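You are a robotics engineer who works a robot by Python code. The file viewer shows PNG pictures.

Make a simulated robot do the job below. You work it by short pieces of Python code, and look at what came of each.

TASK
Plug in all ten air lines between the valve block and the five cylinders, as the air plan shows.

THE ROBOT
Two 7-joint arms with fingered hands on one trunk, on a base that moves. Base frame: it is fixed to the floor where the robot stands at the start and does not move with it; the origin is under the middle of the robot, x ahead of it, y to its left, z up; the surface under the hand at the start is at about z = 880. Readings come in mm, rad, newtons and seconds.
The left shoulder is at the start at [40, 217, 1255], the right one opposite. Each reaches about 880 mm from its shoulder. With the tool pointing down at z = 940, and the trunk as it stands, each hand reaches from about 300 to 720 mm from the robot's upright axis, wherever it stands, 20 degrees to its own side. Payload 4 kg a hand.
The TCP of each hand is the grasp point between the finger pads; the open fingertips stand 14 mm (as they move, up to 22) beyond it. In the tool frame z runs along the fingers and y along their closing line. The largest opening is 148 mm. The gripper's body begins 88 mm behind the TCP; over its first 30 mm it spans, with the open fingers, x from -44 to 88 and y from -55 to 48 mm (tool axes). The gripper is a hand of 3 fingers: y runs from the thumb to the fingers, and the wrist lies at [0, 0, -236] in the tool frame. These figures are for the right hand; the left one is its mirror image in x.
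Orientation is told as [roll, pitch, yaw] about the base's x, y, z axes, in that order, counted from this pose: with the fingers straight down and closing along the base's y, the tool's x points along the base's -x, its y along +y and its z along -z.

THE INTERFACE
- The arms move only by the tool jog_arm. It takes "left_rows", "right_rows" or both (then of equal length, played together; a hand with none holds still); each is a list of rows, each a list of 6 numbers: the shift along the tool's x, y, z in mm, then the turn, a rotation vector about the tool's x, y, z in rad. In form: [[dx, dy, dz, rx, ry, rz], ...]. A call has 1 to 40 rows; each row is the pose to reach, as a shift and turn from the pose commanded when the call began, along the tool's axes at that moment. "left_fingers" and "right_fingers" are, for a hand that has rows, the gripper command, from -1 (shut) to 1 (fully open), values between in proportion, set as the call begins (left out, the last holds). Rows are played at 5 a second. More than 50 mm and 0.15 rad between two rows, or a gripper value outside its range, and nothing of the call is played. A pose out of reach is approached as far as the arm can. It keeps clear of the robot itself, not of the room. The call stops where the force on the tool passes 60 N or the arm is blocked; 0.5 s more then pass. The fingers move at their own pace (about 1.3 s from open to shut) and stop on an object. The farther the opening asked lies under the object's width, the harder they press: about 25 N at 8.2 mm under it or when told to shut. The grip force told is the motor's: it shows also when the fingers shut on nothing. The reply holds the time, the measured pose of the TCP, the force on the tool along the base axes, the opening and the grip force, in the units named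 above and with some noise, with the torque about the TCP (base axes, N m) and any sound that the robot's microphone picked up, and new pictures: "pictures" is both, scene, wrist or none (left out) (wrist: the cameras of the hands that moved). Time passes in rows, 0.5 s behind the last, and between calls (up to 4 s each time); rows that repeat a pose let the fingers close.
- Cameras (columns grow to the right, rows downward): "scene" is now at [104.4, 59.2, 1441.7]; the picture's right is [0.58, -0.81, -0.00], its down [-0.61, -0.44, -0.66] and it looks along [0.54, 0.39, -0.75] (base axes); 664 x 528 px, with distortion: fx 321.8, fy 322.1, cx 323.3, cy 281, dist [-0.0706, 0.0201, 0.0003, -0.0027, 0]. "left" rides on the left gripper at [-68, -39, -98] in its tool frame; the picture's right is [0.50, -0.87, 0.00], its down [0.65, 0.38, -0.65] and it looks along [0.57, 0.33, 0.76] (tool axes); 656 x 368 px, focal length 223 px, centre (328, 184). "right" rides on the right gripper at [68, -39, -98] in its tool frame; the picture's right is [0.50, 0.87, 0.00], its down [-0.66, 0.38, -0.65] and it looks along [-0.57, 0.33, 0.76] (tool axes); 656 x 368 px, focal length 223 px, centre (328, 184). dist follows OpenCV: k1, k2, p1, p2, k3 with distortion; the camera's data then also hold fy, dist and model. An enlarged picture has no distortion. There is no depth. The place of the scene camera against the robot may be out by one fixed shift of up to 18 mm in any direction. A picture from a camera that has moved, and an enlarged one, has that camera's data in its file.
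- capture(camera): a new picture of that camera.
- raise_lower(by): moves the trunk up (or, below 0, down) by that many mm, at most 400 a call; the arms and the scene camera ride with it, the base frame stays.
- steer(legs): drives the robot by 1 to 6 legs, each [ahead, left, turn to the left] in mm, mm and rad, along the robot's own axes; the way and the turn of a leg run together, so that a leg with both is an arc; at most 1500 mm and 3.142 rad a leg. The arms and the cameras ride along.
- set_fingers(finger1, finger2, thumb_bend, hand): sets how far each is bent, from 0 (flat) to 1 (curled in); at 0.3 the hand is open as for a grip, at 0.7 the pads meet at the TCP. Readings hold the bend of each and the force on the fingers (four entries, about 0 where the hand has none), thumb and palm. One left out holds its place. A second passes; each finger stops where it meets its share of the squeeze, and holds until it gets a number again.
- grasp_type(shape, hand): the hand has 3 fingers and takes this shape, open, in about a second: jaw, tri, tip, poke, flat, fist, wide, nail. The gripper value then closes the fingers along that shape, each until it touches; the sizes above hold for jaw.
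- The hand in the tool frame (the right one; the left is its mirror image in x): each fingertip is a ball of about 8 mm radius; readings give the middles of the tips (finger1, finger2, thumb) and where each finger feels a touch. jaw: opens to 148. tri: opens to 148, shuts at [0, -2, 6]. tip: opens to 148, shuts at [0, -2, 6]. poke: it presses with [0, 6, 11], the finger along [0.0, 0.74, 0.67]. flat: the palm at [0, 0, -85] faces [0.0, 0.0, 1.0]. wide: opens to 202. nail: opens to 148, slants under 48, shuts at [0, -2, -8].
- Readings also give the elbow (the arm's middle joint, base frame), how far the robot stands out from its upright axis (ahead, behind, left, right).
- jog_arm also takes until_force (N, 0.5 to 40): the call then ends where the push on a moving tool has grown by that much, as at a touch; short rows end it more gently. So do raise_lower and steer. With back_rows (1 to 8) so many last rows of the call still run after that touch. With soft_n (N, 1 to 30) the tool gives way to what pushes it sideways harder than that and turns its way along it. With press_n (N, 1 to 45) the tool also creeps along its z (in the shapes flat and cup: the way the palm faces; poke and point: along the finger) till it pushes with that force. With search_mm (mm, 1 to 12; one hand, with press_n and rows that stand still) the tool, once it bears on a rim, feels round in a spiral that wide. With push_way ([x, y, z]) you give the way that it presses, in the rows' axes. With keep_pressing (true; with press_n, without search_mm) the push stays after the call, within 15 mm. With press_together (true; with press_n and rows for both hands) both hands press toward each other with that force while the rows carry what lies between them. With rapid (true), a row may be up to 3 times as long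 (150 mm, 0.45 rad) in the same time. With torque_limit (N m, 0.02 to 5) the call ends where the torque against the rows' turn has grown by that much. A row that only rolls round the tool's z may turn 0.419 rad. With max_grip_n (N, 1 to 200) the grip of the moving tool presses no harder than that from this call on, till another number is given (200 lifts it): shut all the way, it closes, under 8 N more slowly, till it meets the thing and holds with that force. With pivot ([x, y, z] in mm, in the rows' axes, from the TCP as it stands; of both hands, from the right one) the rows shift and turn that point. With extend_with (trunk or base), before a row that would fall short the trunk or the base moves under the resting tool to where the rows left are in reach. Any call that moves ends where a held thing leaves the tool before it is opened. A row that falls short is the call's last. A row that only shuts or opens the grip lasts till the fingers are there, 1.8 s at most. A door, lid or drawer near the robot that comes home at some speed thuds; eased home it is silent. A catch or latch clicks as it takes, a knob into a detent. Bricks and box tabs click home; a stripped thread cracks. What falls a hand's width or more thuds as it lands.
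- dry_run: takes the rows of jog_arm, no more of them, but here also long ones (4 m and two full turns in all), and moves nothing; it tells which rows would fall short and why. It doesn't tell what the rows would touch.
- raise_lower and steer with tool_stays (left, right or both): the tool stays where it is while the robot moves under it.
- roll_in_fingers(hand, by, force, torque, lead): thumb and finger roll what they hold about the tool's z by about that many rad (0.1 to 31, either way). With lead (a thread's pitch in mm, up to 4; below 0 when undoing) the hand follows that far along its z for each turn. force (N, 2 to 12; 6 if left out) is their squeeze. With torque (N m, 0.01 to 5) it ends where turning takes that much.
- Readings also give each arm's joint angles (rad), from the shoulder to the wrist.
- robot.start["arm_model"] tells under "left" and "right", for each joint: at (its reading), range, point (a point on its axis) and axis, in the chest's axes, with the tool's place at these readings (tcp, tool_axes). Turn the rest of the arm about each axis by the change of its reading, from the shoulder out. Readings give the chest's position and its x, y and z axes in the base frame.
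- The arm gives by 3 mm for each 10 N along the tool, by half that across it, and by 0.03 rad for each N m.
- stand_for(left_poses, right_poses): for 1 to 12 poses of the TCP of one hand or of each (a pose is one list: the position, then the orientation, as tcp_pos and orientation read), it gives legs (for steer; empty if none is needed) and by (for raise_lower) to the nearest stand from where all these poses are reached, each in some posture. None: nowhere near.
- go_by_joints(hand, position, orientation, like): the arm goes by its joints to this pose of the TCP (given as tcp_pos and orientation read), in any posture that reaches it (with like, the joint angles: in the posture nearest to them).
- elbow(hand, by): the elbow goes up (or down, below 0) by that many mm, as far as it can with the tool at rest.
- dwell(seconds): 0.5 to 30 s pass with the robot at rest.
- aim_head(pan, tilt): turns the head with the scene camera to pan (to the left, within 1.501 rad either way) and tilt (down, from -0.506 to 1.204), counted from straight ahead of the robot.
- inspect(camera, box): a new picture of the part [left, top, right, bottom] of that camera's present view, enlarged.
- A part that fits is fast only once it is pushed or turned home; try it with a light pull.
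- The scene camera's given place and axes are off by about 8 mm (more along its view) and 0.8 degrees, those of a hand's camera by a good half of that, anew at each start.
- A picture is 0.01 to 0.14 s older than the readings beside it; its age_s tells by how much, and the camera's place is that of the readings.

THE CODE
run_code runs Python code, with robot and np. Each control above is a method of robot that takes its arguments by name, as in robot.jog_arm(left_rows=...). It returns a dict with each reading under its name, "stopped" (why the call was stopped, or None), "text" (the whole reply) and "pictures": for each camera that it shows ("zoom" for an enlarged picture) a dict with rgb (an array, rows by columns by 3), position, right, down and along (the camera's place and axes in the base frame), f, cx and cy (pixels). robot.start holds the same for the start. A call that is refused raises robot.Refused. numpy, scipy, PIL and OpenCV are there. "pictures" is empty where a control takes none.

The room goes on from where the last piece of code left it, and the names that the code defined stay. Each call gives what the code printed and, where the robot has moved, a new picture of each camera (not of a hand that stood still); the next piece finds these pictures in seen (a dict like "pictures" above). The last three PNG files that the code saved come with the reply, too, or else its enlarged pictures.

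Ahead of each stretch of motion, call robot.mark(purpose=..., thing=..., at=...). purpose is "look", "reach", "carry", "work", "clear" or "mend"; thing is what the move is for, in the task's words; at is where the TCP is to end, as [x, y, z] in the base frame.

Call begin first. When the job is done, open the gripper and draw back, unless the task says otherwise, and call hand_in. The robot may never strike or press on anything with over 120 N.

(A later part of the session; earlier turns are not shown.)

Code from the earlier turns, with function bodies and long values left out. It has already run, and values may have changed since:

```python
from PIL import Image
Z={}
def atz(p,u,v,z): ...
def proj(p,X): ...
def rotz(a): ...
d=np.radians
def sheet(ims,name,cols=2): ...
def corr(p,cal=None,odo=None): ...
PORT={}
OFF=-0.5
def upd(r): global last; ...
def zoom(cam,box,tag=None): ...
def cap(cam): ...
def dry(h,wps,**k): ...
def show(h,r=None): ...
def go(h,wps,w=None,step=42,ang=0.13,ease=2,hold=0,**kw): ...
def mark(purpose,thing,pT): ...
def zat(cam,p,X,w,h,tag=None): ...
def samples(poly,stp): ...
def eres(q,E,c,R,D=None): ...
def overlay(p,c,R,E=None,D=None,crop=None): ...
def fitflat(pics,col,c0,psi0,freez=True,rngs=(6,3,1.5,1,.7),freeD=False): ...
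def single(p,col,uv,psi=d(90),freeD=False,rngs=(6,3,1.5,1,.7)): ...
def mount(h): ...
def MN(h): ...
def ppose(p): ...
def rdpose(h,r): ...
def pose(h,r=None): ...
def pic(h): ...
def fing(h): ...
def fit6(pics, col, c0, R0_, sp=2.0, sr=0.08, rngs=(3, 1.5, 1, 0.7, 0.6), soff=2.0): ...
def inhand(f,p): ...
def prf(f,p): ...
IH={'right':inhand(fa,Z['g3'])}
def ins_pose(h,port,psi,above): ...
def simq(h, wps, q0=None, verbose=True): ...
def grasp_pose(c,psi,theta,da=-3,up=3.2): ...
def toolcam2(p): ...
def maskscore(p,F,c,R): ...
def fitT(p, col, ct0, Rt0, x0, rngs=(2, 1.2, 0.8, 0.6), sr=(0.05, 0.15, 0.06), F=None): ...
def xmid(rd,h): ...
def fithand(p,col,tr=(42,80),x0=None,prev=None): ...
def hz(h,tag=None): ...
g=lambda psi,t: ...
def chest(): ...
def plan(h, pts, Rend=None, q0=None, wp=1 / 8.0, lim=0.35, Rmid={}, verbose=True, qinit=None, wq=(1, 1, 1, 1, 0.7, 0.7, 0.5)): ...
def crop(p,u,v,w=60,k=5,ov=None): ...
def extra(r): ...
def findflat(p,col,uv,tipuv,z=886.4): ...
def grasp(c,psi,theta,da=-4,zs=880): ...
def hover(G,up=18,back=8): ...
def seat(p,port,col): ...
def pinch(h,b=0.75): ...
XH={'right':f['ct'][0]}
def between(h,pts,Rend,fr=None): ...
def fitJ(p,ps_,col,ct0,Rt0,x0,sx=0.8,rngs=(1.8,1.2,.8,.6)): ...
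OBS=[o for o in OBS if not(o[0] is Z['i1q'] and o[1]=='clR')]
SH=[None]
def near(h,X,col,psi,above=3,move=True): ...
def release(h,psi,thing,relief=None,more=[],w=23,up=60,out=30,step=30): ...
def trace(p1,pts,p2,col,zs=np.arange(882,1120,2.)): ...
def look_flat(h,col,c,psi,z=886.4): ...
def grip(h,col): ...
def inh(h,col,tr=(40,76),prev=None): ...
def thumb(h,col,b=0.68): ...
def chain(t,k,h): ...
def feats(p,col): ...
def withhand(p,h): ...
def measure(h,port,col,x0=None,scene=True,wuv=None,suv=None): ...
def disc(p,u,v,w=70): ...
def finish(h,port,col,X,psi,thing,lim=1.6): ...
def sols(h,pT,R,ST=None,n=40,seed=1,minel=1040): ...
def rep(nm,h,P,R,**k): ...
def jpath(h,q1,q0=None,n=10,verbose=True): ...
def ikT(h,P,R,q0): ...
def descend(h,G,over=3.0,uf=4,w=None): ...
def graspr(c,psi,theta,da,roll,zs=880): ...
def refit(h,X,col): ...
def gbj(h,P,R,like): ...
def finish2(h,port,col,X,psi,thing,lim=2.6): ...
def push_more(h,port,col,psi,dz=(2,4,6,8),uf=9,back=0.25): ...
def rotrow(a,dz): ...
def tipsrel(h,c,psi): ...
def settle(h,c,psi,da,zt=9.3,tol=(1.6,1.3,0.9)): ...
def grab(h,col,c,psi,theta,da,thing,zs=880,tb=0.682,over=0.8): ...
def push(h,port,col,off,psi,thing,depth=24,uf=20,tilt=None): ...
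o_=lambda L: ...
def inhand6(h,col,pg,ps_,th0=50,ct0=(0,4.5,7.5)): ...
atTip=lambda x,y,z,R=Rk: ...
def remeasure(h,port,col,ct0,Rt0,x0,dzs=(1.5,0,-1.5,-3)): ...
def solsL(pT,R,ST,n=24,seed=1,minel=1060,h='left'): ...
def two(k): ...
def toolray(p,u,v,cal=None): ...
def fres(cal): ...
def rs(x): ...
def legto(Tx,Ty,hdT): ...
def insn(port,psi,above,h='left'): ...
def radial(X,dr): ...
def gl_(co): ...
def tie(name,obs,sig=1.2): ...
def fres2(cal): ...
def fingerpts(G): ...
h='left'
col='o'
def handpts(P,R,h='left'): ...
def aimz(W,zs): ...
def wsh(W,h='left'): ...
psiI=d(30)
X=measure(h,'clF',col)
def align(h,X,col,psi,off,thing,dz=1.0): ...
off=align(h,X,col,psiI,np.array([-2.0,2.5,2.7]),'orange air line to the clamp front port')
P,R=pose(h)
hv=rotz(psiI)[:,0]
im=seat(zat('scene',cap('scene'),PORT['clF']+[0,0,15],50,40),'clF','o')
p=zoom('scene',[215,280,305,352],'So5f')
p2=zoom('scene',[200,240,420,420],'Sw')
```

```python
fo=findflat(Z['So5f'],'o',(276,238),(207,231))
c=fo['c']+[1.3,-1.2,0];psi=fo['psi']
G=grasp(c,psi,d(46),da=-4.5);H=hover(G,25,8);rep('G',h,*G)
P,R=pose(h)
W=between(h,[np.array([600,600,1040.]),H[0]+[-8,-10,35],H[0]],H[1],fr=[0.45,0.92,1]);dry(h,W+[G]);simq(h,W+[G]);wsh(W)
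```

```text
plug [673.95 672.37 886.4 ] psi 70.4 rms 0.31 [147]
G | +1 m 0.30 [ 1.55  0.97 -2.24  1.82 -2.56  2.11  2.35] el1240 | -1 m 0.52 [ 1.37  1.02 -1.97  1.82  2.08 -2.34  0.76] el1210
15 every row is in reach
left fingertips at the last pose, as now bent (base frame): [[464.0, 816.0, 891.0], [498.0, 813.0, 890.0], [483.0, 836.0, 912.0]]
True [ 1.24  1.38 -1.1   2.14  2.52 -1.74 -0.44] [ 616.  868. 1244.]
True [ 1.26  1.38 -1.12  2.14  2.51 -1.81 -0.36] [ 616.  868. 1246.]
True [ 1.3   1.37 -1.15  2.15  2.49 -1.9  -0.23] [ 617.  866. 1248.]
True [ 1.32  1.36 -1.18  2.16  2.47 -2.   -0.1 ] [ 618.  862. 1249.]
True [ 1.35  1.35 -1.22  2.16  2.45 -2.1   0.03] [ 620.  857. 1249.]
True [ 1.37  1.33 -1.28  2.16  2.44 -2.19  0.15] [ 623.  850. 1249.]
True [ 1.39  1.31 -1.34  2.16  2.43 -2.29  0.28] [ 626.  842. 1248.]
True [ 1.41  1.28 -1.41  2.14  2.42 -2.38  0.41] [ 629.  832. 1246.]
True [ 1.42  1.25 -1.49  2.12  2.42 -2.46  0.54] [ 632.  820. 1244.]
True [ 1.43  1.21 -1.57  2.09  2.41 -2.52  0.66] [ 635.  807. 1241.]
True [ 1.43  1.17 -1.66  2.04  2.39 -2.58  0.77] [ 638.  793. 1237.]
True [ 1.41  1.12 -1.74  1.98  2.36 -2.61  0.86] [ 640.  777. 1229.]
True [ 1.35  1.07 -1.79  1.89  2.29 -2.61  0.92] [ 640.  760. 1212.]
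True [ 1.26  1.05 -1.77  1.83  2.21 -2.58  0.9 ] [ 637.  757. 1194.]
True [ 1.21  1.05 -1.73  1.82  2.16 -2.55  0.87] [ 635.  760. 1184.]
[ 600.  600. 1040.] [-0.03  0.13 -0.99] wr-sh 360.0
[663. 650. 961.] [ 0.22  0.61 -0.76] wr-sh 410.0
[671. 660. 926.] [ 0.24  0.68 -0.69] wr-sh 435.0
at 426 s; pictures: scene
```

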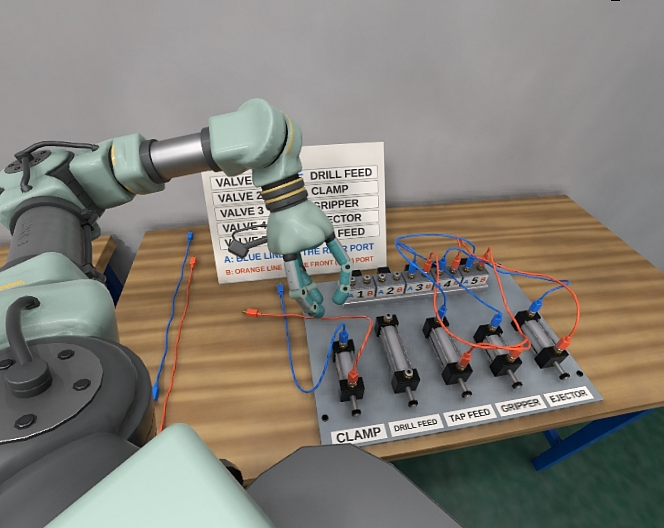

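```python
mark('reach','orange air line, far plug',G[0]);go(h,W,w=25,hold=1);fing(h)
f=look_flat(h,col,c,psi)
```

```text
stop None t 429.5 p [669.36 660.25 925.75] z [ 0.24  0.68 -0.69] F [-0.66 -0.14  0.2 ] w 23.7 0.0 q [ 1.43  1.04 -1.95  1.89  2.23 -2.48  0.89] el [ 641.  750. 1220.] ch 1259.6 {}
tips [[-18.3, 10.4, 6.3], [17.3, 10.8, 6.0], [-0.1, -19.5, 5.6]] bend [0.63, 0.63, 0.64] ff [0.0, 0.0, 0.0, 0.1, 0.0, 0.0] touch None
plug [675.18 670.1  886.39] psi 70.3 rms 0.16 [102] moved [-0.08 -1.08]
at 430 s; pictures: scene, left, a.png
```

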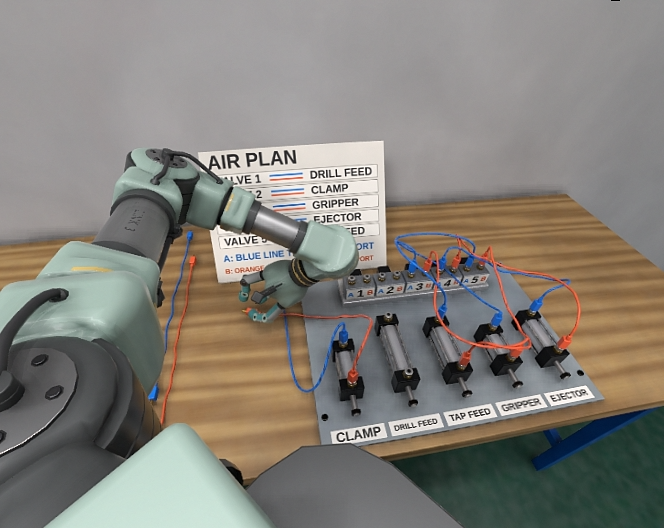

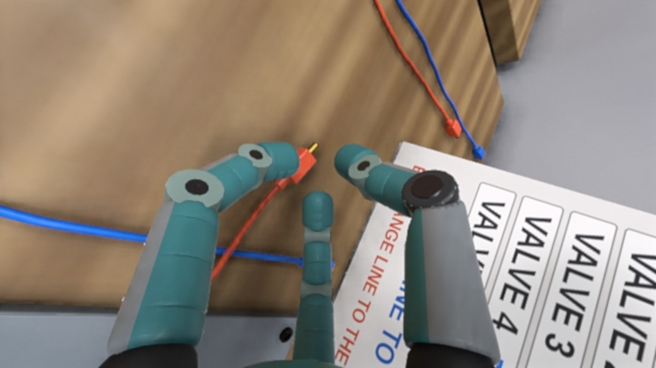

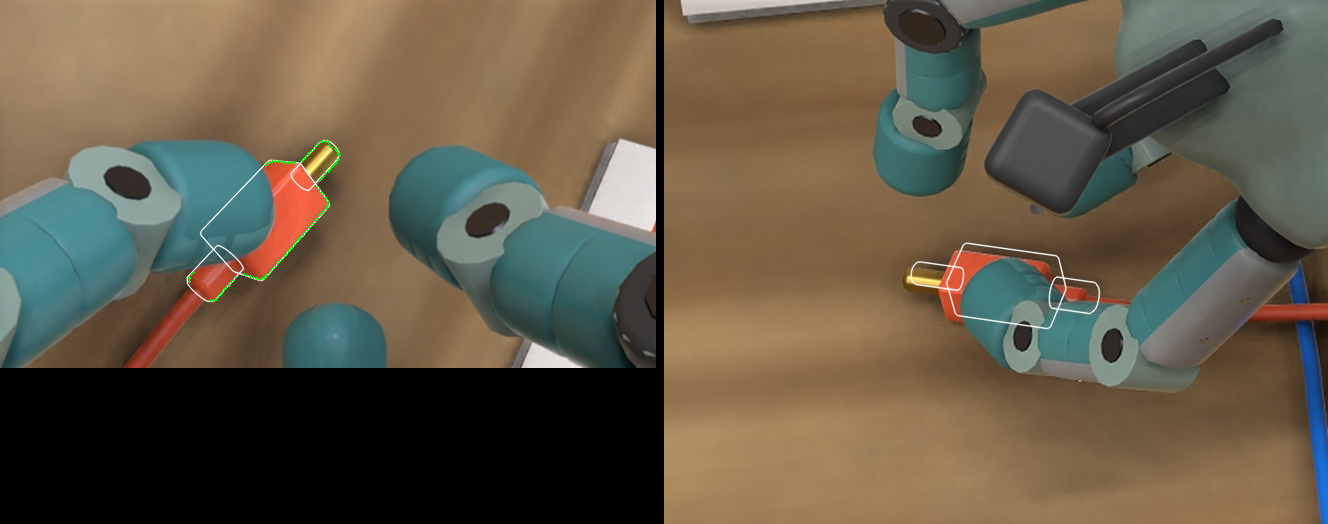

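```python
c=0.85*f['c']+0.15*c;psi=f['psi']
f=grab(h,col,c,psi,d(46),-4.3,'orange air line, far plug')
```

```text
stop None t 431.3 p [673.82 667.47 901.75] z [ 0.24  0.68 -0.69] F [-0.05 -0.61  0.3 ] w 23.7 0.0 q [ 1.34  1.05 -1.91  1.85  2.13 -2.43  0.82] el [ 642.  753. 1205.] ch 1259.6 {}
tips [[-18.3, 10.4, 6.3], [17.3, 10.8, 6.0], [-0.1, -19.5, 5.6]] bend [0.63, 0.63, 0.64] ff [0.0, 0.1, 0.1, 0.1, 0.0, 0.0] touch None
off [-0.22  0.42  0.63]
tips [[-5.9, 18.3, 10.2], [-6.0, -17.6, 10.1]]
stop None t 432.1 p [673.8  667.1  901.88] z [ 0.24  0.68 -0.69] F [-0.12  0.34  0.1 ] w 10.3 11.8 q [ 1.34  1.05 -1.91  1.85  2.13 -2.43  0.82] el [ 642.  753. 1205.] ch 1259.6 {}
tips [[-12.3, 2.2, 3.5], [11.4, 2.1, 2.4], [-0.1, -19.5, 5.6]] bend [0.7, 0.7, 0.64] ff [11.7, 11.6, 0.0, 0.0, 0.0, 0.1] touch [[-6.8, 1.6, 3.2], [6.6, 2.0, 3.5], None]
ct [0.01 2.42 9.17] theta 41.1 side -1.0 roll -5.4 tip [ -0.42 -15.2   24.56] | pinch a,u [-3.88  4.89] thumb [14.16 17.02] | bias -0.02 rms 0.13 n 79 sdrot [1.65 1.16 0.62]
at 432 s; pictures: scene, left, a.png
```

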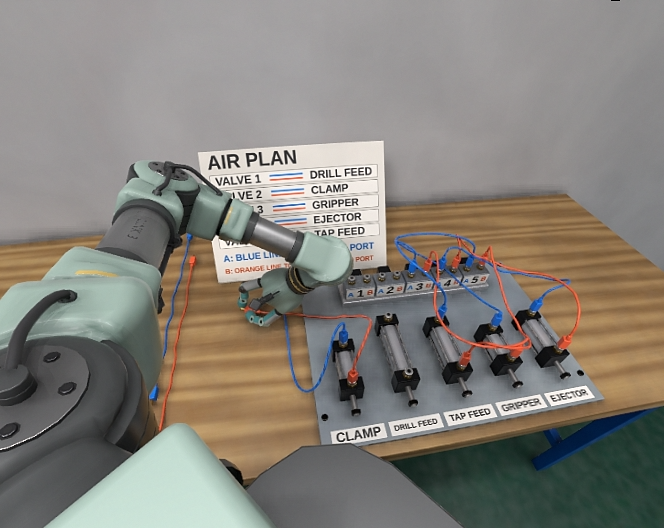

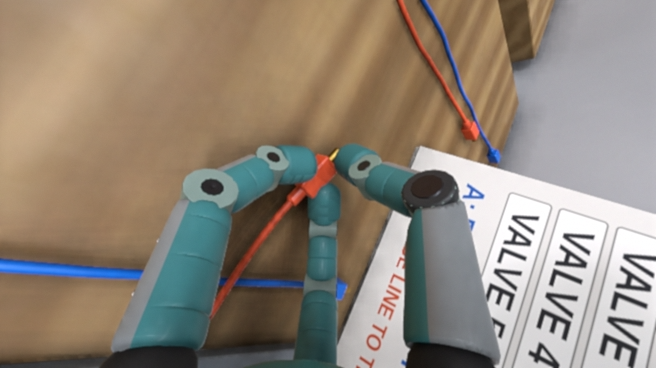

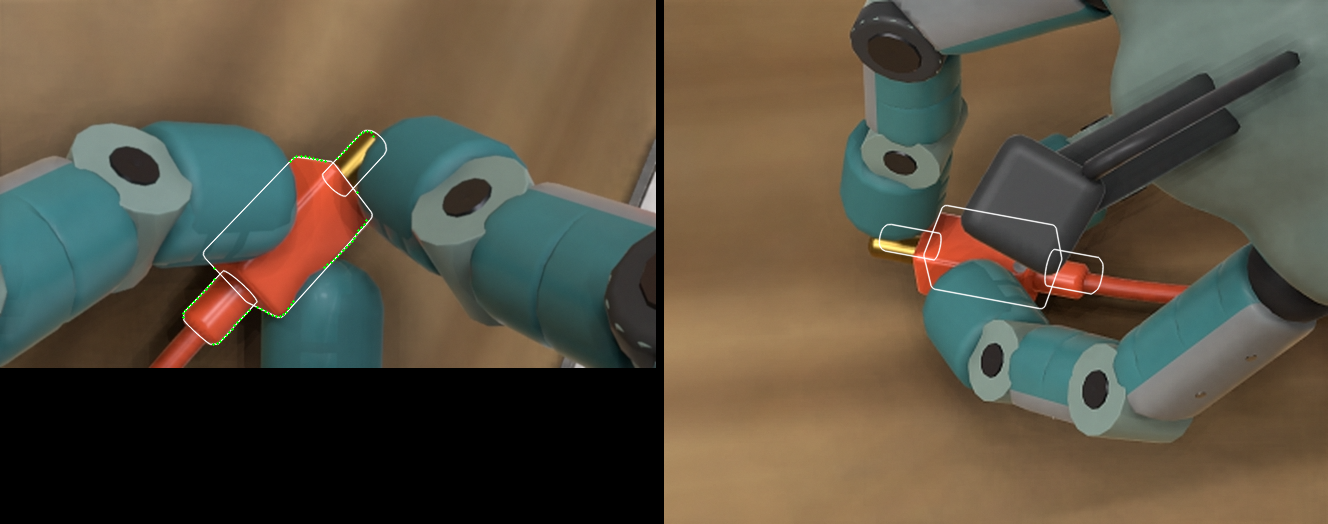

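```python
f=thumb(h,col,0.683)
pS=zoom('scene',[335,205,515,355],'Sv');pR=zoom('right',[380,0,560,130],'Rv');sheet([pS,pR],'b.png')
```

```text
stop None t 433.0 p [673.8  667.12 901.88] z [ 0.24  0.68 -0.69] F [-0.09  0.44  0.1 ] w 3.1 13.1 q [ 1.34  1.05 -1.91  1.85  2.13 -2.43  0.82] el [ 642.  753. 1205.] ch 1259.6 {}
tips [[-12.1, 4.5, 4.4], [11.3, 3.4, 4.2], [-0.6, -9.2, 6.1]] bend [0.69, 0.69, 0.69] ff [11.9, 11.9, 0.2, 0.0, 2.3, 0.1] touch [[-7.0, 3.9, 4.1], [5.5, 3.9, 3.4], [-0.3, -5.1, 9.7]]
ct [-0.06  5.59  9.69] theta 48.8 side -0.9 roll -0.2 tip [-0.45 -9.84 27.28] | pinch a,u [-2.96  4.79] thumb [ 7.06 13.49] | bias -0.05 rms 0.12 n 55 sdrot [2.04 0.91 0.54]
at 433 s; pictures: scene, left, a.png, b.png
```

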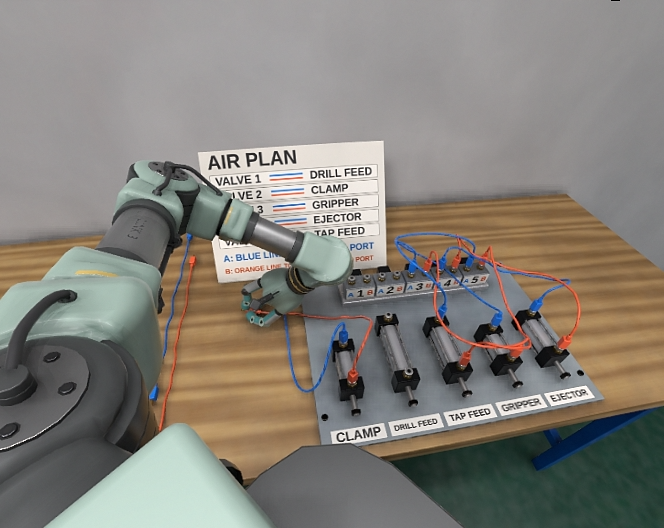

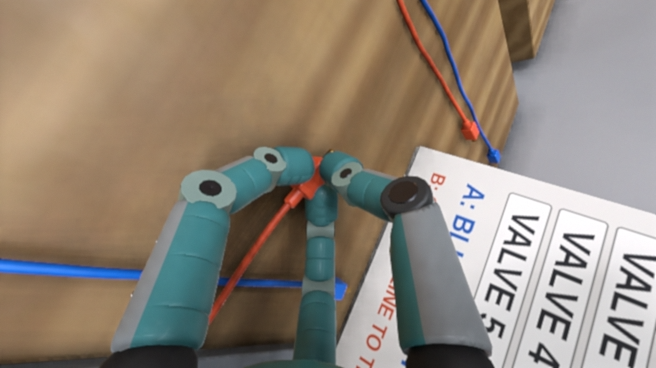

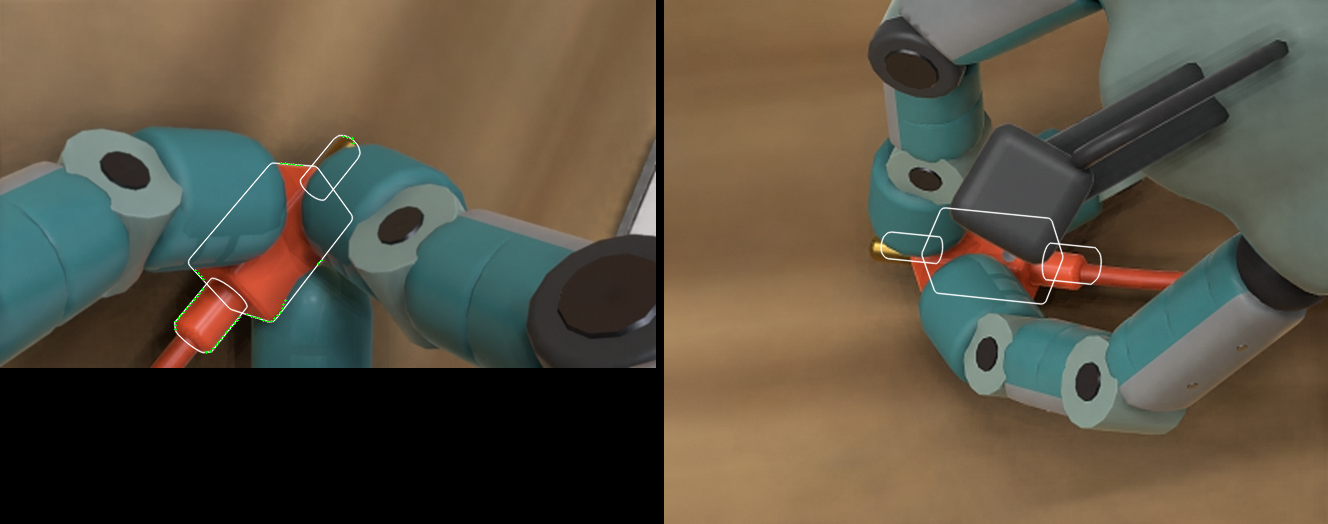

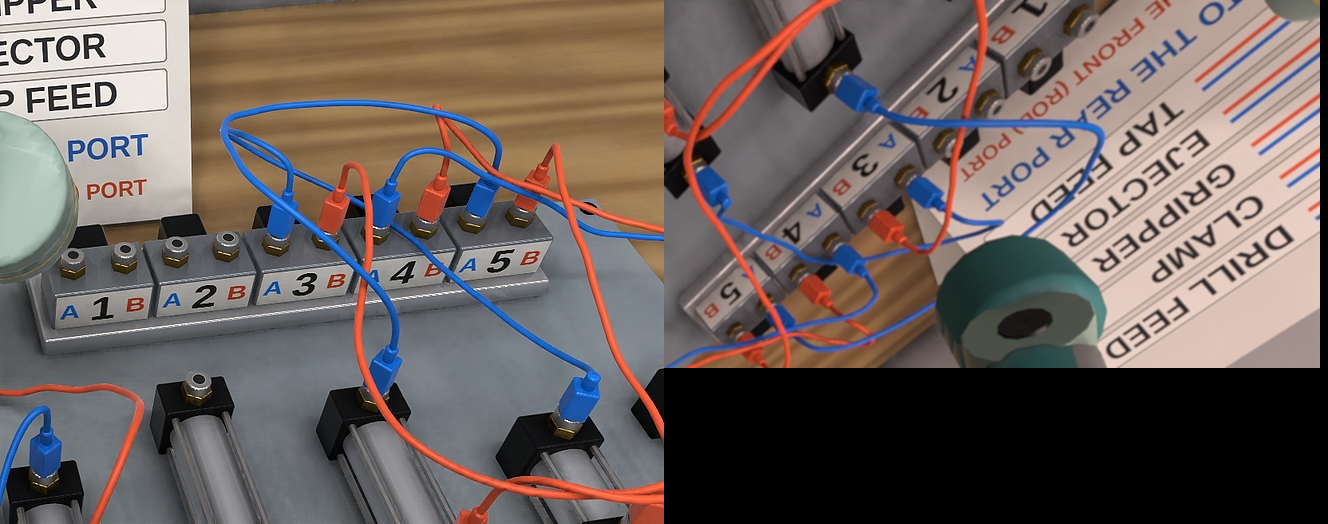

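```python
trace(pS,[(392,310),(350,262),(300,222),(255,178),(228,135),(260,108),(330,102),(400,106)],pR,'b');print()
trace(pS,[(290,175),(270,152),(245,135)],pR,'b')
for ps__ in(49,60,70): print(ps__,handpts(*ins_pose(h,'2B',d(ps__),-10)))
```

```text
(392, 310) [array([573., 291., 986.]), array([568., 294., 992.]), array([ 554.,  306., 1010.])]
(350, 262) [array([ 567.,  330., 1037.]), array([ 501.,  377., 1112.])]
(300, 222) [array([660., 309., 975.]), array([ 586.,  354., 1052.]), array([ 569.,  364., 1070.]), array([ 561.,  369., 1078.])]
(255, 178) [array([802., 272., 883.]), array([ 661.,  345., 1016.]), array([ 657.,  347., 1020.]), array([ 649.,  352., 1028.]), array([ 612.,  371., 1063.]), array([ 568.,  394., 1104.])]
(228, 135) [array([757., 322., 969.]), array([722., 339., 999.]), array([ 660.,  368., 1053.])]
(260, 108) [array([871., 245., 895.])]
(330, 102) [array([871., 185., 893.])]
(400, 106) [array([760., 198., 975.]), array([ 689.,  247., 1035.])]

(290, 175) [array([769., 262., 913.]), array([ 677.,  314., 1000.]), array([ 654.,  327., 1022.]), array([ 597.,  360., 1076.])]
(270, 152) [array([805., 263., 906.]), array([735., 300., 969.]), array([ 691.,  323., 1008.]), array([ 624.,  360., 1069.])]
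(245, 135) [array([842., 268., 893.]), array([727., 325., 993.]), array([ 707.,  335., 1011.]), array([ 654.,  361., 1057.])]
49 {'thD': array([700., 373., 962.]), 'thM': array([725., 401., 971.]), 'thB': array([ 742.,  422., 1011.]), 'f1M': array([ 720.,  337., 1016.]), 'f2M': array([ 661.,  389., 1015.]), 'cam': array([ 694.,  470., 1016.]), 'wr': array([ 784.,  473., 1147.])}
60 {'thD': array([695., 377., 962.]), 'thM': array([713., 409., 971.]), 'thB': array([ 726.,  433., 1011.]), 'f1M': array([ 721.,  346., 1016.]), 'f2M': array([ 653.,  385., 1015.]), 'cam': array([ 670.,  471., 1016.]), 'wr': array([ 758.,  491., 1147.])}
70 {'thD': array([689., 380., 962.]), 'thM': array([702., 415., 971.]), 'thB': array([ 711.,  440., 1011.]), 'f1M': array([ 720.,  354., 1016.]), 'f2M': array([ 647.,  380., 1015.]), 'cam': array([ 648.,  468., 1016.]), 'wr': array([ 731.,  503., 1147.])}
at 433 s; pictures: none, as the robot has not moved
```

```python
psiI=d(54);E=ins_pose(h,'2B',psiI,17);print(E[0],E[1][:,2])
P,R=pose(h)
pts=[P+[0,-4,40],np.array([682,590,1005.]),np.array([692,480,1025.]),E[0]+[6,45,10],E[0]]
W=between(h,pts,E[1],fr=[0.05,0.5,0.9,1,1]);dry(h,W);simq(h,W);wsh(W)
```

```text
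[683.01 354.86 996.63] [-0.38 -0.54 -0.75]
17 every row is in reach
left fingertips at the last pose, as now bent (base frame): [[560.0, 517.0, 996.0], [581.0, 509.0, 997.0], [575.0, 521.0, 985.0]]
True [ 1.37  1.06 -1.9   1.86  2.15 -2.44  0.8 ] [ 640.  757. 1210.]
True [ 1.44  1.11 -1.89  1.91  2.21 -2.46  0.79] [ 641.  771. 1227.]
True [ 1.46  1.18 -1.79  1.96  2.2  -2.41  0.68] [ 638.  795. 1235.]
True [ 1.46  1.23 -1.69  1.97  2.2  -2.35  0.55] [ 634.  814. 1240.]
True [ 1.45  1.27 -1.61  1.96  2.19 -2.26  0.41] [ 630.  827. 1243.]
True [ 1.43  1.3  -1.53  1.94  2.19 -2.16  0.27] [ 628.  837. 1245.]
True [ 1.41  1.32 -1.47  1.9   2.19 -2.06  0.13] [ 625.  844. 1245.]
True [ 1.39  1.33 -1.42  1.86  2.2  -1.95 -0.01] [ 623.  849. 1245.]
True [ 1.37  1.34 -1.37  1.8   2.22 -1.85 -0.14] [ 622.  852. 1244.]
True [ 1.35  1.33 -1.34  1.74  2.26 -1.75 -0.28] [ 623.  851. 1242.]
True [ 1.32  1.32 -1.31  1.67  2.31 -1.66 -0.41] [ 624.  846. 1238.]
True [ 1.28  1.29 -1.28  1.6   2.37 -1.58 -0.54] [ 627.  837. 1232.]
True [ 1.25  1.24 -1.26  1.51  2.43 -1.52 -0.66] [ 631.  821. 1223.]
True [ 1.22  1.15 -1.24  1.43  2.45 -1.46 -0.73] [ 635.  792. 1210.]
True [ 1.2   1.06 -1.23  1.33  2.45 -1.42 -0.79] [ 638.  762. 1196.]
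True [ 1.21  1.   -1.23  1.29  2.43 -1.41 -0.78] [ 638.  738. 1191.]
True [ 1.21  0.96 -1.24  1.26  2.41 -1.4  -0.77] [ 638.  727. 1188.]
[674. 663. 942.] [ 0.23  0.63 -0.75] wr-sh 420.0
[ 682.  590. 1005.] [-0.02  0.06 -1.  ] wr-sh 430.0
[ 692.  480. 1025.] [-0.31 -0.44 -0.84] wr-sh 503.0
[ 689.  400. 1007.] [-0.38 -0.54 -0.75] wr-sh 537.0
[683. 355. 997.] [-0.38 -0.54 -0.75] wr-sh 552.0
at 433 s; pictures: scene
```

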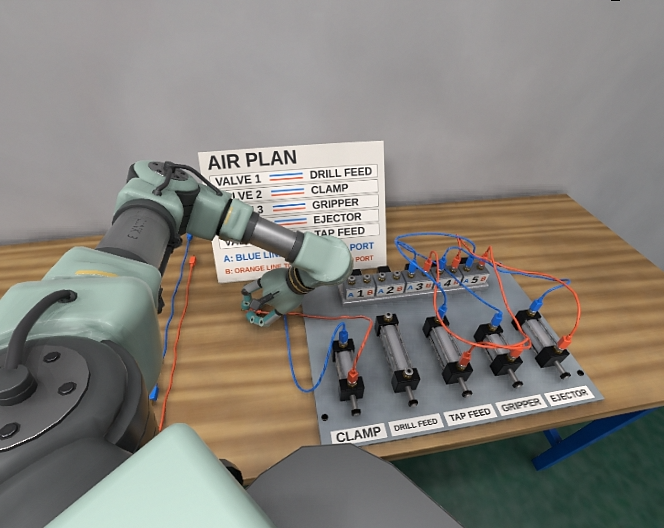

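```python
mark('carry','orange air line to valve port 2B',E[0]);go(h,W,hold=1);fing(h)
X=measure(h,'2B',col)
```

```text
stop None t 436.9 p [685.85 355.27 996.69] z [-0.38 -0.54 -0.75] F [ 0.37  0.21 -0.3 ] w 2.8 12.3 q [ 1.21  0.98 -1.23  1.29  2.4  -1.41 -0.75] el [ 638.  735. 1189.] ch 1259.0 {}
tips [[-12.1, 4.5, 4.4], [11.3, 3.4, 4.2], [0.5, -9.3, 5.9]] bend [0.69, 0.69, 0.69] ff [11.6, 11.5, 0.1, 0.1, 2.0, 0.0] touch [[-7.6, 3.6, 3.8], [5.9, 3.7, 2.9], [0.2, -3.5, 10.2]]
ct [-0.08  8.08 11.53] theta 55.4 side -3.2 roll 9.5 tip [-1.39 -5.18 30.77] | pinch a,u [-3.59  7.31] thumb [ 5.18 17.41] | bias -0.01 rms 0.21 n 57 sdrot [5.07 0.68 0.66]
wrist hole [ 1.13 -2.04  0.  ] scene hole [-0.49  0.14  0.  ] tri [ 0.73 -0.72 -0.12] [0.9, 0.9]
joint ct [-0.92  7.39 10.26] tip [-1.87 -5.35 29.87] n 57 23 rms 0.22
port [ 1.2  -1.19  0.55] tip-port [-2.45 -1.64 17.47] axis [-0.1  -0.1  -0.99]
at 437 s; pictures: scene, left, a.png
```

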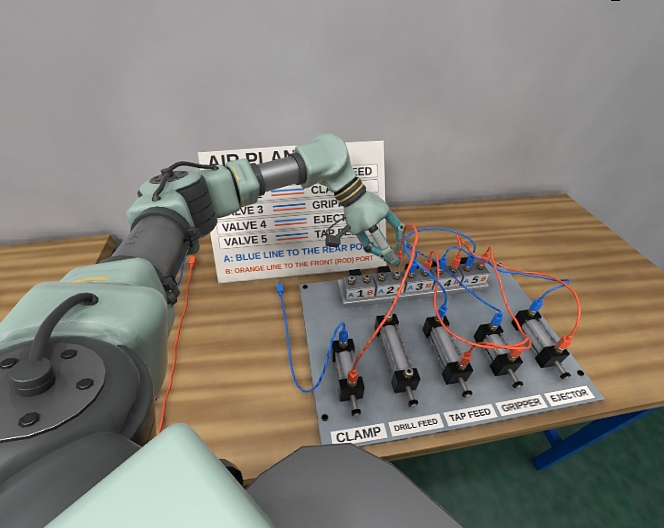

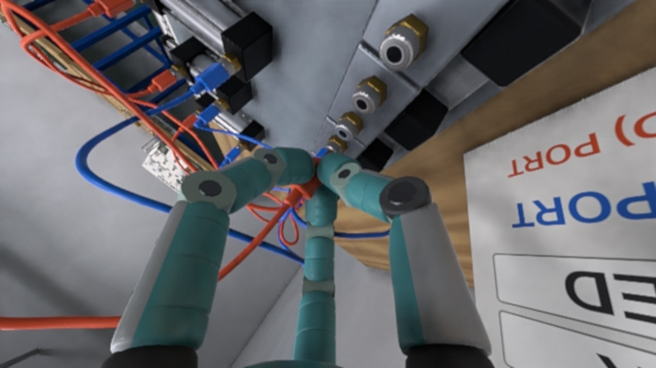

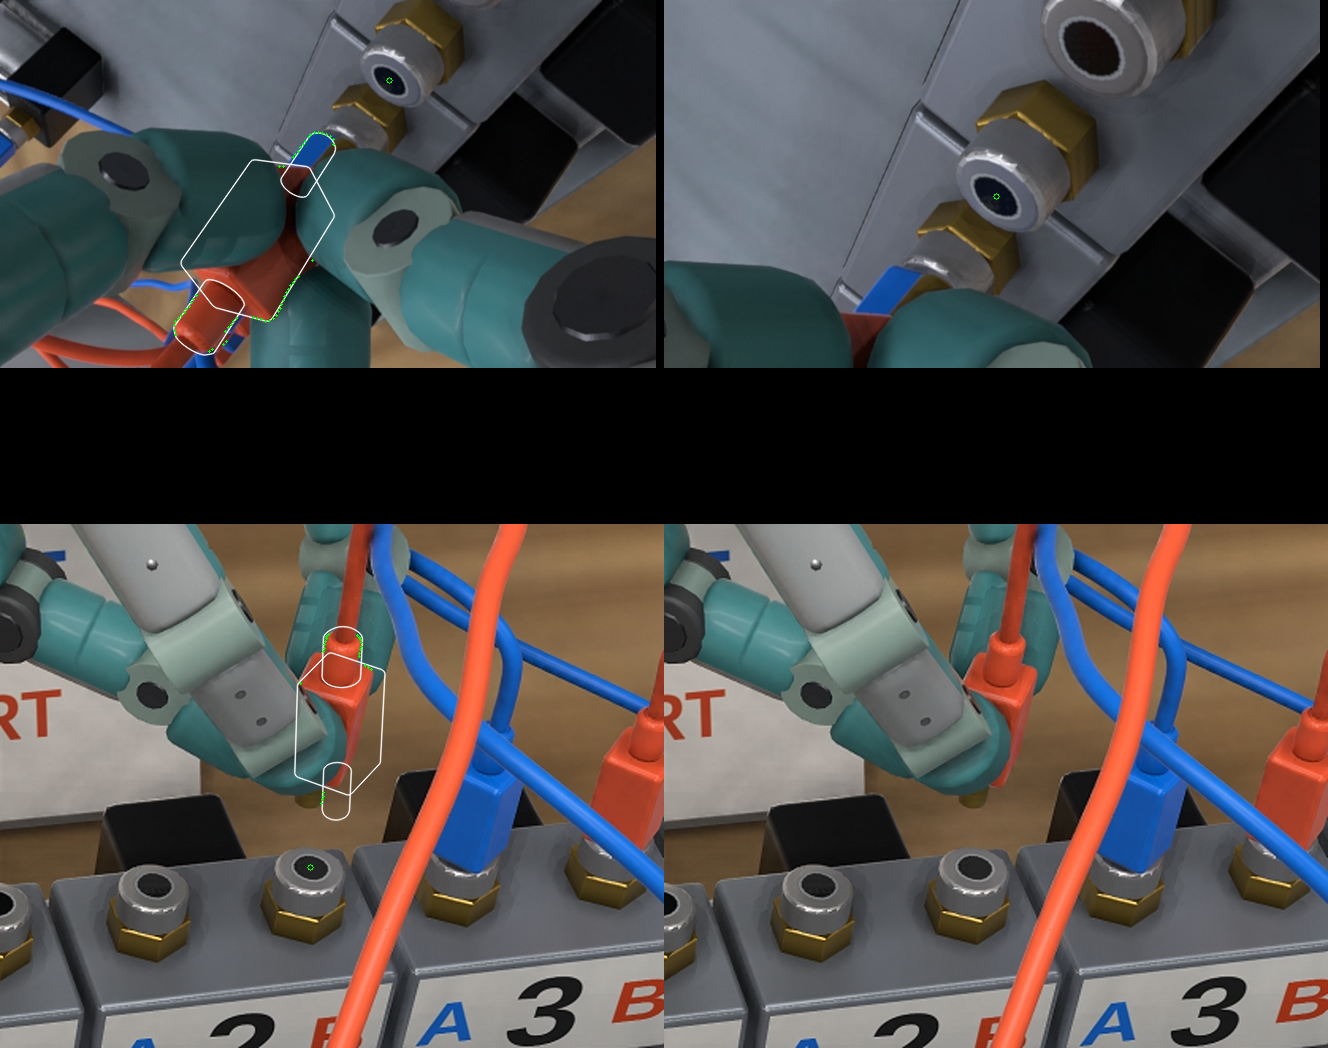

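```python
def mkRt(t,side=0.):
    t=d(t);a=np.array([np.sin(d(side)),-np.cos(t),np.sin(t)]);a/=np.linalg.norm(a);u=np.array([0,-np.sin(t),-np.cos(t)]);return np.stack([a,np.cross(u,a),u],1)
out=remeasure(h,'2B',col,np.array([-0.06,5.4,9.5]),mkRt(48,-1),-0.06,dzs=(1.2,0.5,-0.5))
X_,f,shf,ff_=out[1];ps_=dict(Z['ms']);ps_=withhand(ps_,h)
print([np.degrees(np.arcsin(o_[1]['Rt'][2,0])) for o_ in out],shf)
os_=OBS[-1];ps_=dict(os_[0]);sh=np.array(os_[2:4])-(proj(corr(ps_),X_)[0]+OFF);ps_['cx']+=sh[0];ps_['cy']+=sh[1]
sheet([overlay(Z['mh'],f['c'],f['R'],f['Es'][0]),overlay(ps_,f['c'],f['R'],f['Es'][-1])],'a.png')
```

```text
joint ct [-1.09  4.89  7.79] tip [ -1.17 -10.58  25.35] n 52 77 rms 0.09
dz 1.2 port [ 1.27 -0.2   1.2 ] tip-port [ 2.1   2.55 16.79] axis [ 0.01 -0.   -1.  ]
joint ct [-0.61  5.34  8.64] tip [ -0.8  -10.12  26.22] n 53 76 rms 0.08
dz 0.5 port [ 1.19 -1.28  0.5 ] tip-port [ 1.95  2.65 17.15] axis [ 0.01 -0.   -1.  ]
joint ct [0.06 5.98 9.76] tip [-0.27 -9.47 27.33] n 56 66 rms 0.09
dz -0.5 port [ 1.07 -2.81 -0.5 ] tip-port [ 1.78  2.89 17.75] axis [ 0.  0. -1.]
[np.float64(48.62890846085572), np.float64(48.67377124414973), np.float64(48.65423274078769)] (np.float64(-4.26245006068234), np.float64(8.006761090016255))
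at 437 s; pictures: a.png
```

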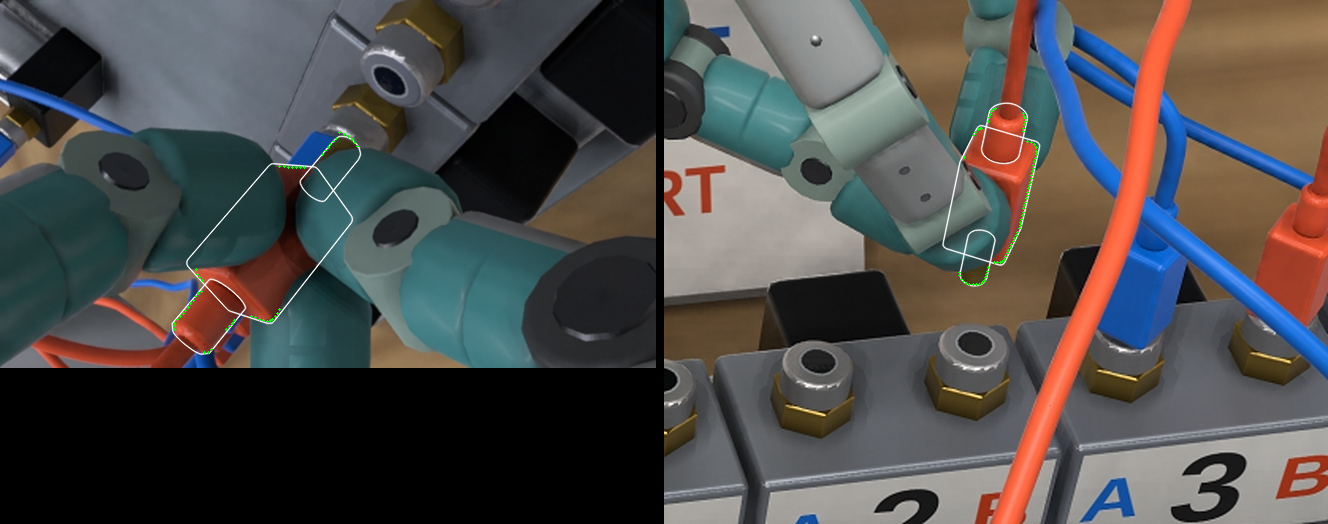

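```python
X=X_;IH[h]=(f['ct'],f['Rt']);XH[h]=f['ct'][0];SH[0]=sh/ps_['f']
def finish3(h,port,col,X,psi,thing,lim=2.3):
    mark('carry',thing,ins_pose(h,X,psi,3)[0])
    off,f=near(h,X,col,psi);a1=Image.open('a.png').copy();a1.save('near.png')
    off2,f2=refit(h,X,col);Image.open('a.png').save('refit.png')
    if len(f2['Es'][-1])>25 and np.linalg.norm(off2-off)<2.0: off=0.3*off+0.7*off2
    else: print('refit disagrees, NOT pushed');return off,off2
    if lim<np.linalg.norm(off[:2])<5 and off[2]>1.5: off=align(h,X,col,psi,off,thing)
    if np.linalg.norm(off[:2])<lim and 0.8<off[2]<5.8: return push(h,port,col,off,psi,thing)
    print('NOT pushed');return off
r=finish3(h,'2B',col,X,psiI,'orange air line into valve port 2B')
```

```text
stop None t 438.0 p [684.13 352.33 980.72] z [-0.38 -0.54 -0.75] F [-0.05  0.22 -0.2 ] w 2.8 12.8 q [ 1.18  0.96 -1.22  1.28  2.39 -1.38 -0.78] el [ 638.  733. 1181.] ch 1259.0 {}
tips [[-12.1, 4.5, 4.4], [11.3, 3.4, 4.2], [0.5, -9.3, 5.9]] bend [0.69, 0.69, 0.69] ff [11.5, 11.5, 0.0, 0.0, 2.0, 0.0] touch [[-6.9, 4.3, 4.0], [6.6, 4.1, 2.6], [-0.4, -4.5, 9.6]]
tip-port [ 0.12 -0.55  1.23] axis [ 0.01 -0.01 -1.  ] n 56 shift in hand [0.01 0.11 0.02]
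joint ct [-0.65  5.14  8.27] tip [ -0.61 -10.35  25.8 ] n 51 77 rms 0.09
tip-port [ 0.65 -0.01  1.33] axis [ 0.02 -0.   -1.  ]
stop None t 440.8 p [684.04 351.11 965.29] z [-0.28 -0.41 -0.87] F [ 0.87  1.74 14.5 ] w 5.2 15.1 q [ 1.25  0.92 -1.31  1.3   2.23 -1.44 -0.6 ] el [ 640.  710. 1192.] ch 1259.7 {'heard': 'snap'}
tips [[-11.3, 5.7, 2.3], [11.8, 4.9, 2.7], [-0.1, -11.5, 5.5]] bend [0.69, 0.69, 0.69] ff [14.3, 15.1, 0.1, 0.0, 0.5, 0.0] touch [[-5.6, 5.5, 3.0], [7.0, 5.3, 2.7], [1.8, -6.6, 12.0]]
tilt 12 went [ -0.09  -1.22 -15.43] heard snap
2B gap -0.3 xy [-0.14 -0.73] n 21
at 441 s; pictures: scene, left, near.png, refit.png, a.png
```

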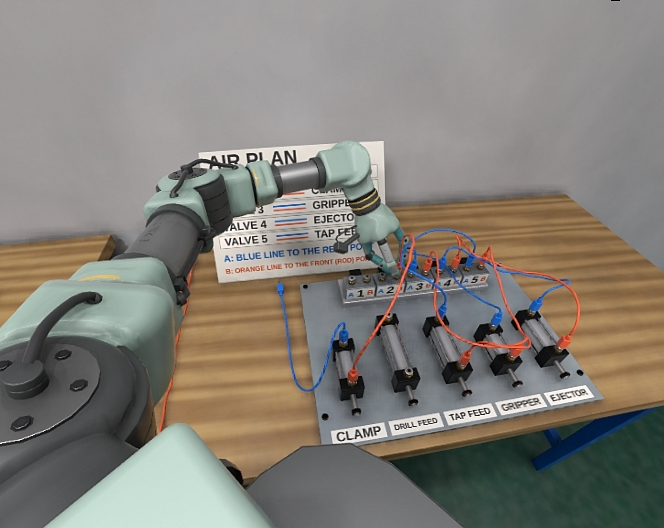

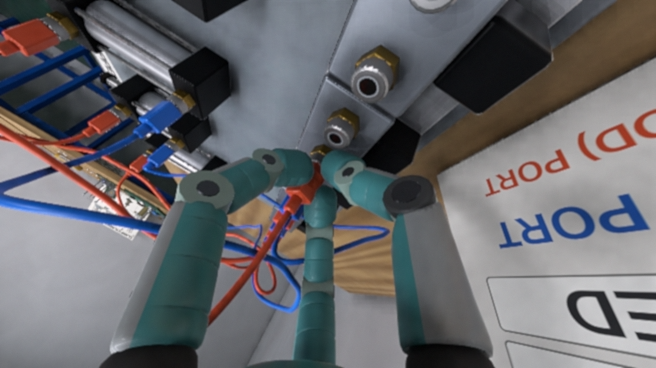

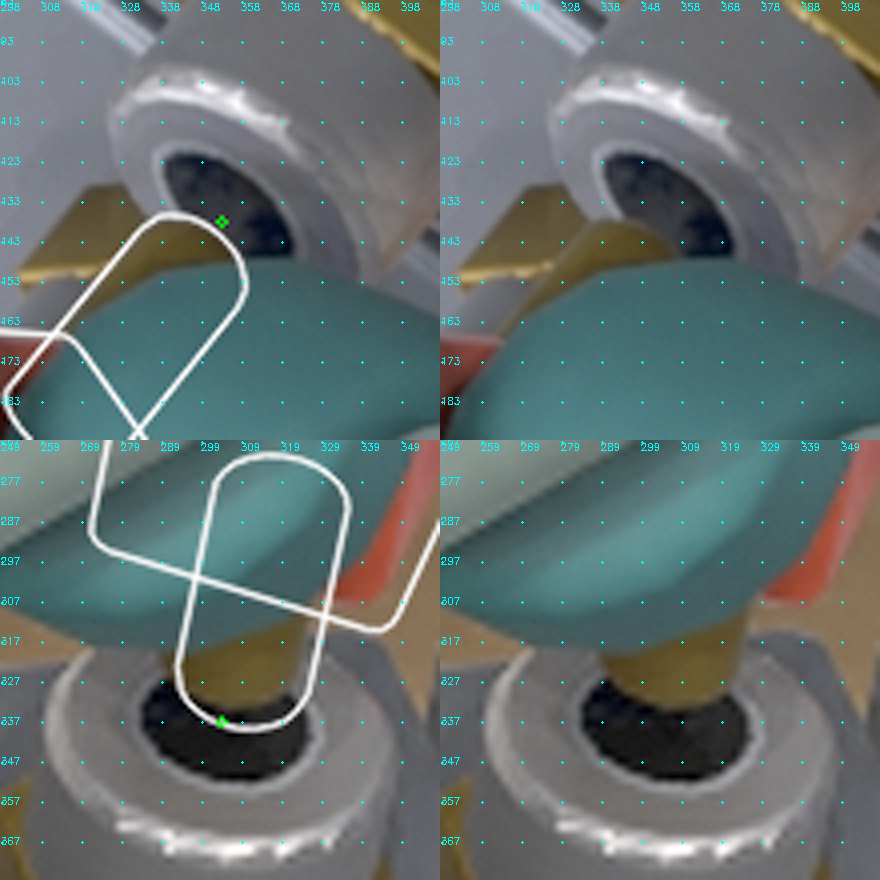

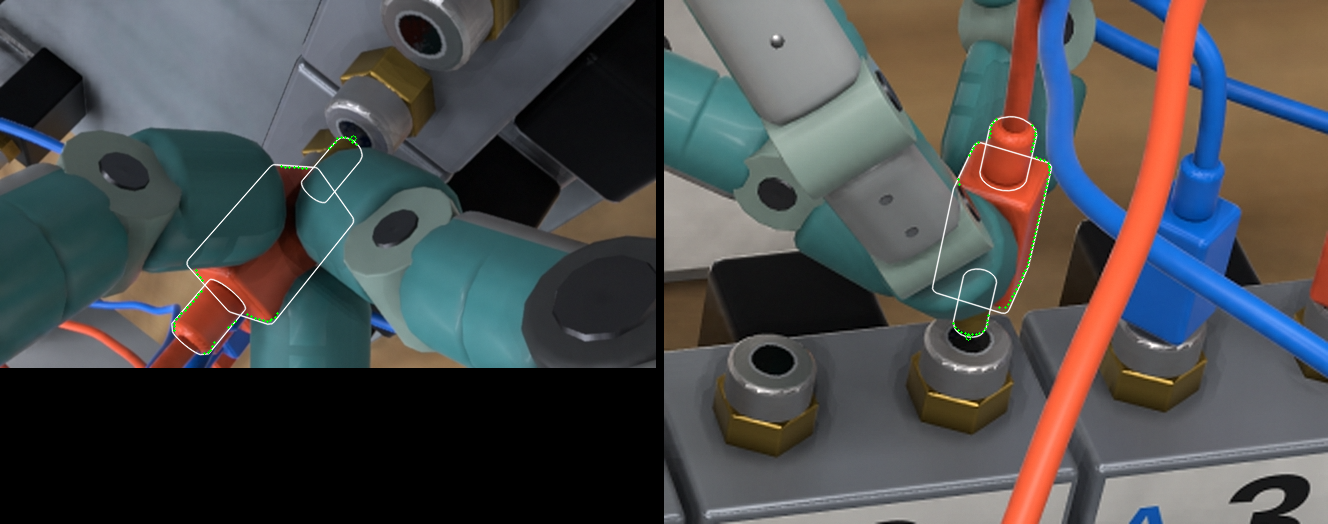

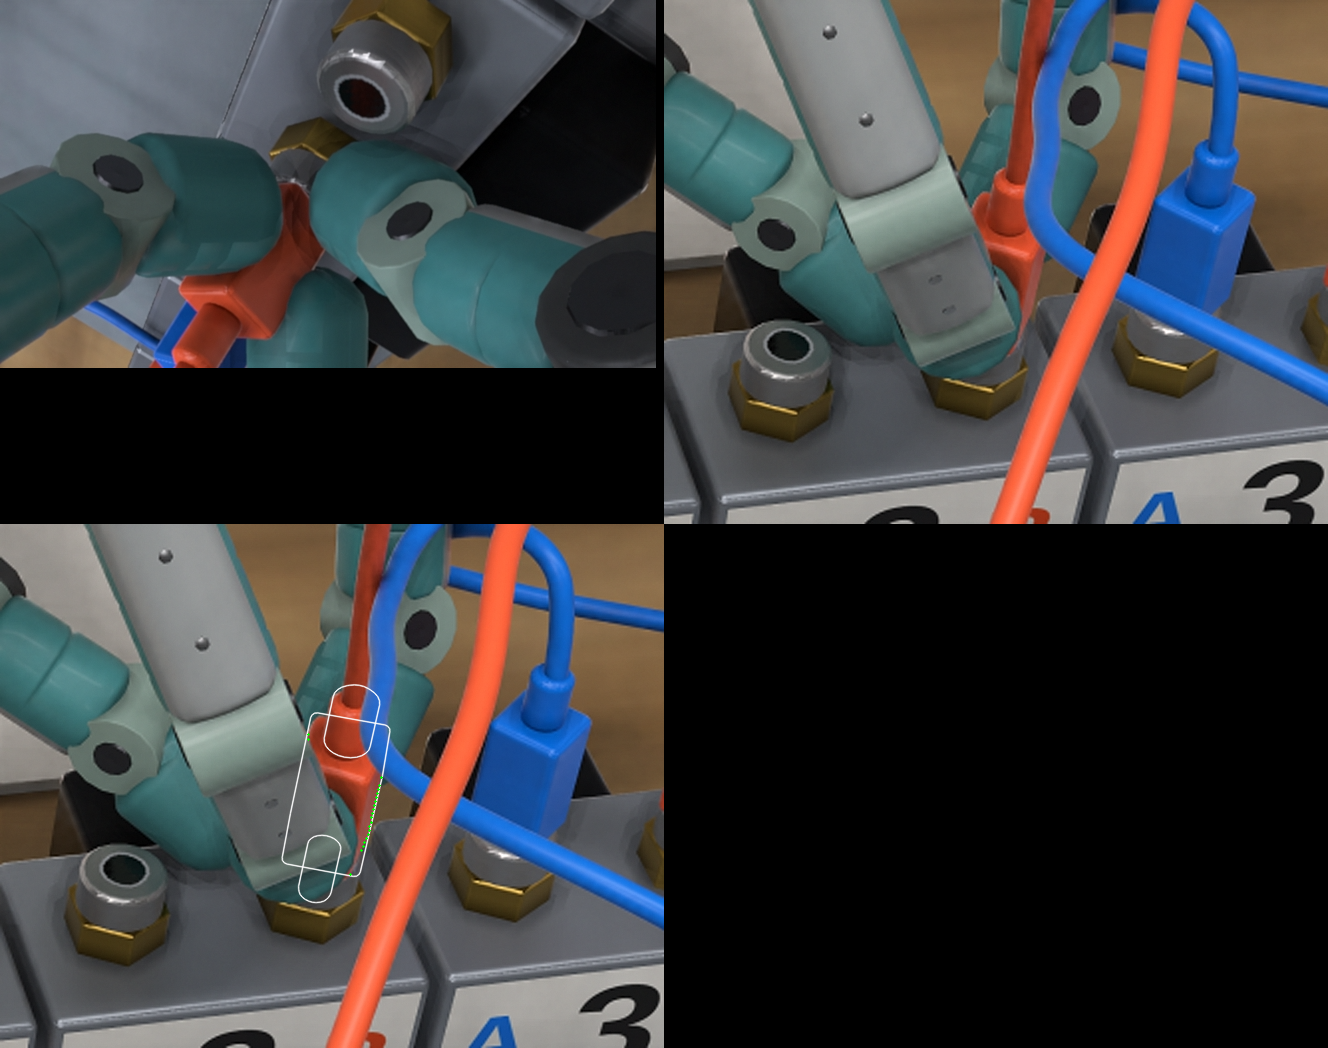

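```python
p=zat('scene',cap('scene'),[736,595,886],70,56,'Sb1b');f=fitflat([p],'b',np.array([735,605.5,886.4]),d(1),freez=False,rngs=(4,2,1.2,.8));print(f['c'],np.degrees(f['psi']),f['rms'])
sheet([overlay(p,f['c'],f['R'],f['Es'][0])],'a.png')
q=corr(Z['Sb1']);print('plate',atz(q,538,232,886),atz(q,566,520,886),'screw',atz(q,597,250,891),'sign',atz(q,320,148,880),atz(q,10,183,880))
col='b';c=f['c']+[1.3,-2,0];psi=f['psi'];psiG=psi-d(5)
G=grasp(c,psiG,d(45),da=-4.5);H=hover(G,25,8);print(fingerpts(G))
P,R=pose(h);hv=rotz(psiI)[:,0];W0=[(P+hv*5+[0,0,14],R),(P+hv*35+[0,0,62],R)]
W=between(h,[W0[0][0],W0[1][0],np.array([715,500,1040.]),H[0]+[-6,-8,45],H[0]],H[1],fr=[0,0.02,0.45,0.93,1]);dry(h,W+[G]);simq(h,W+[G]);wsh(W)
```

```text
[734.99 605.4  886.4 ] 0.871503603353147 0.2272746778217655
plate [740.33 558.54 886.  ] [658.56 561.92 886.  ] screw [728.04 546.65 891.  ] sign [780.82 604.65 880.  ] [781.63 675.01 880.  ]
[([728.8, 586.6, 889.8], np.float64(1.8)), ([710.9, 573.7, 895.1], np.float64(5.6)), ([682.4, 564.6, 913.9], np.float64(22.4)), ([731.3, 621.1, 889.8], np.float64(1.8)), ([715.4, 636.4, 895.1], np.float64(5.6)), ([688.5, 649.5, 913.9], np.float64(22.4))]
17 every row is in reach
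left fingertips at the last pose, as now bent (base frame): [[553.0, 783.0, 890.0], [557.0, 761.0, 891.0], [569.0, 774.0, 900.0]]
True [ 1.27  0.91 -1.31  1.27  2.25 -1.48 -0.61] [ 637.  704. 1197.]
True [ 1.32  0.93 -1.31  1.28  2.29 -1.54 -0.58] [ 640.  710. 1210.]
True [ 1.38  0.97 -1.32  1.3   2.32 -1.62 -0.57] [ 642.  723. 1225.]
True [ 1.41  1.01 -1.34  1.39  2.26 -1.67 -0.56] [ 643.  737. 1233.]
True [ 1.43  1.06 -1.36  1.49  2.2  -1.71 -0.56] [ 642.  753. 1240.]
True [ 1.45  1.11 -1.37  1.59  2.14 -1.75 -0.56] [ 641.  770. 1245.]
True [ 1.46  1.15 -1.39  1.69  2.08 -1.79 -0.56] [ 638.  787. 1248.]
True [ 1.47  1.2  -1.4   1.79  2.01 -1.83 -0.56] [ 636.  802. 1250.]
True [ 1.46  1.23 -1.41  1.89  1.93 -1.86 -0.56] [ 632.  816. 1250.]
True [ 1.44  1.27 -1.43  1.99  1.83 -1.87 -0.57] [ 629.  830. 1249.]
True [ 1.41  1.31 -1.45  2.08  1.71 -1.88 -0.59] [ 624.  844. 1245.]
True [ 1.35  1.35 -1.48  2.17  1.57 -1.87 -0.6 ] [ 619.  856. 1241.]
True [ 1.29  1.37 -1.52  2.23  1.4  -1.86 -0.61] [ 615.  865. 1235.]
True [ 1.21  1.38 -1.57  2.28  1.21 -1.85 -0.61] [ 612.  871. 1227.]
True [ 1.11  1.36 -1.64  2.26  0.98 -1.79 -0.6 ] [ 611.  869. 1213.]
True [ 1.06  1.33 -1.68  2.2   0.86 -1.74 -0.59] [ 612.  863. 1202.]
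True [ 1.04  1.32 -1.69  2.16  0.82 -1.7  -0.59] [ 613.  859. 1197.]
[687. 355. 979.] [-0.28 -0.41 -0.87] wr-sh 550.0
[ 705.  379. 1027.] [-0.27 -0.39 -0.88] wr-sh 548.0
[ 715.  500. 1040.] [ 0.14 -0.13 -0.98] wr-sh 445.0
[719. 596. 971.] [ 0.65 -0.04 -0.76] wr-sh 327.0
[725. 604. 926.] [ 0.71 -0.05 -0.71] wr-sh 340.0
at 441 s; pictures: scene, a.png
```

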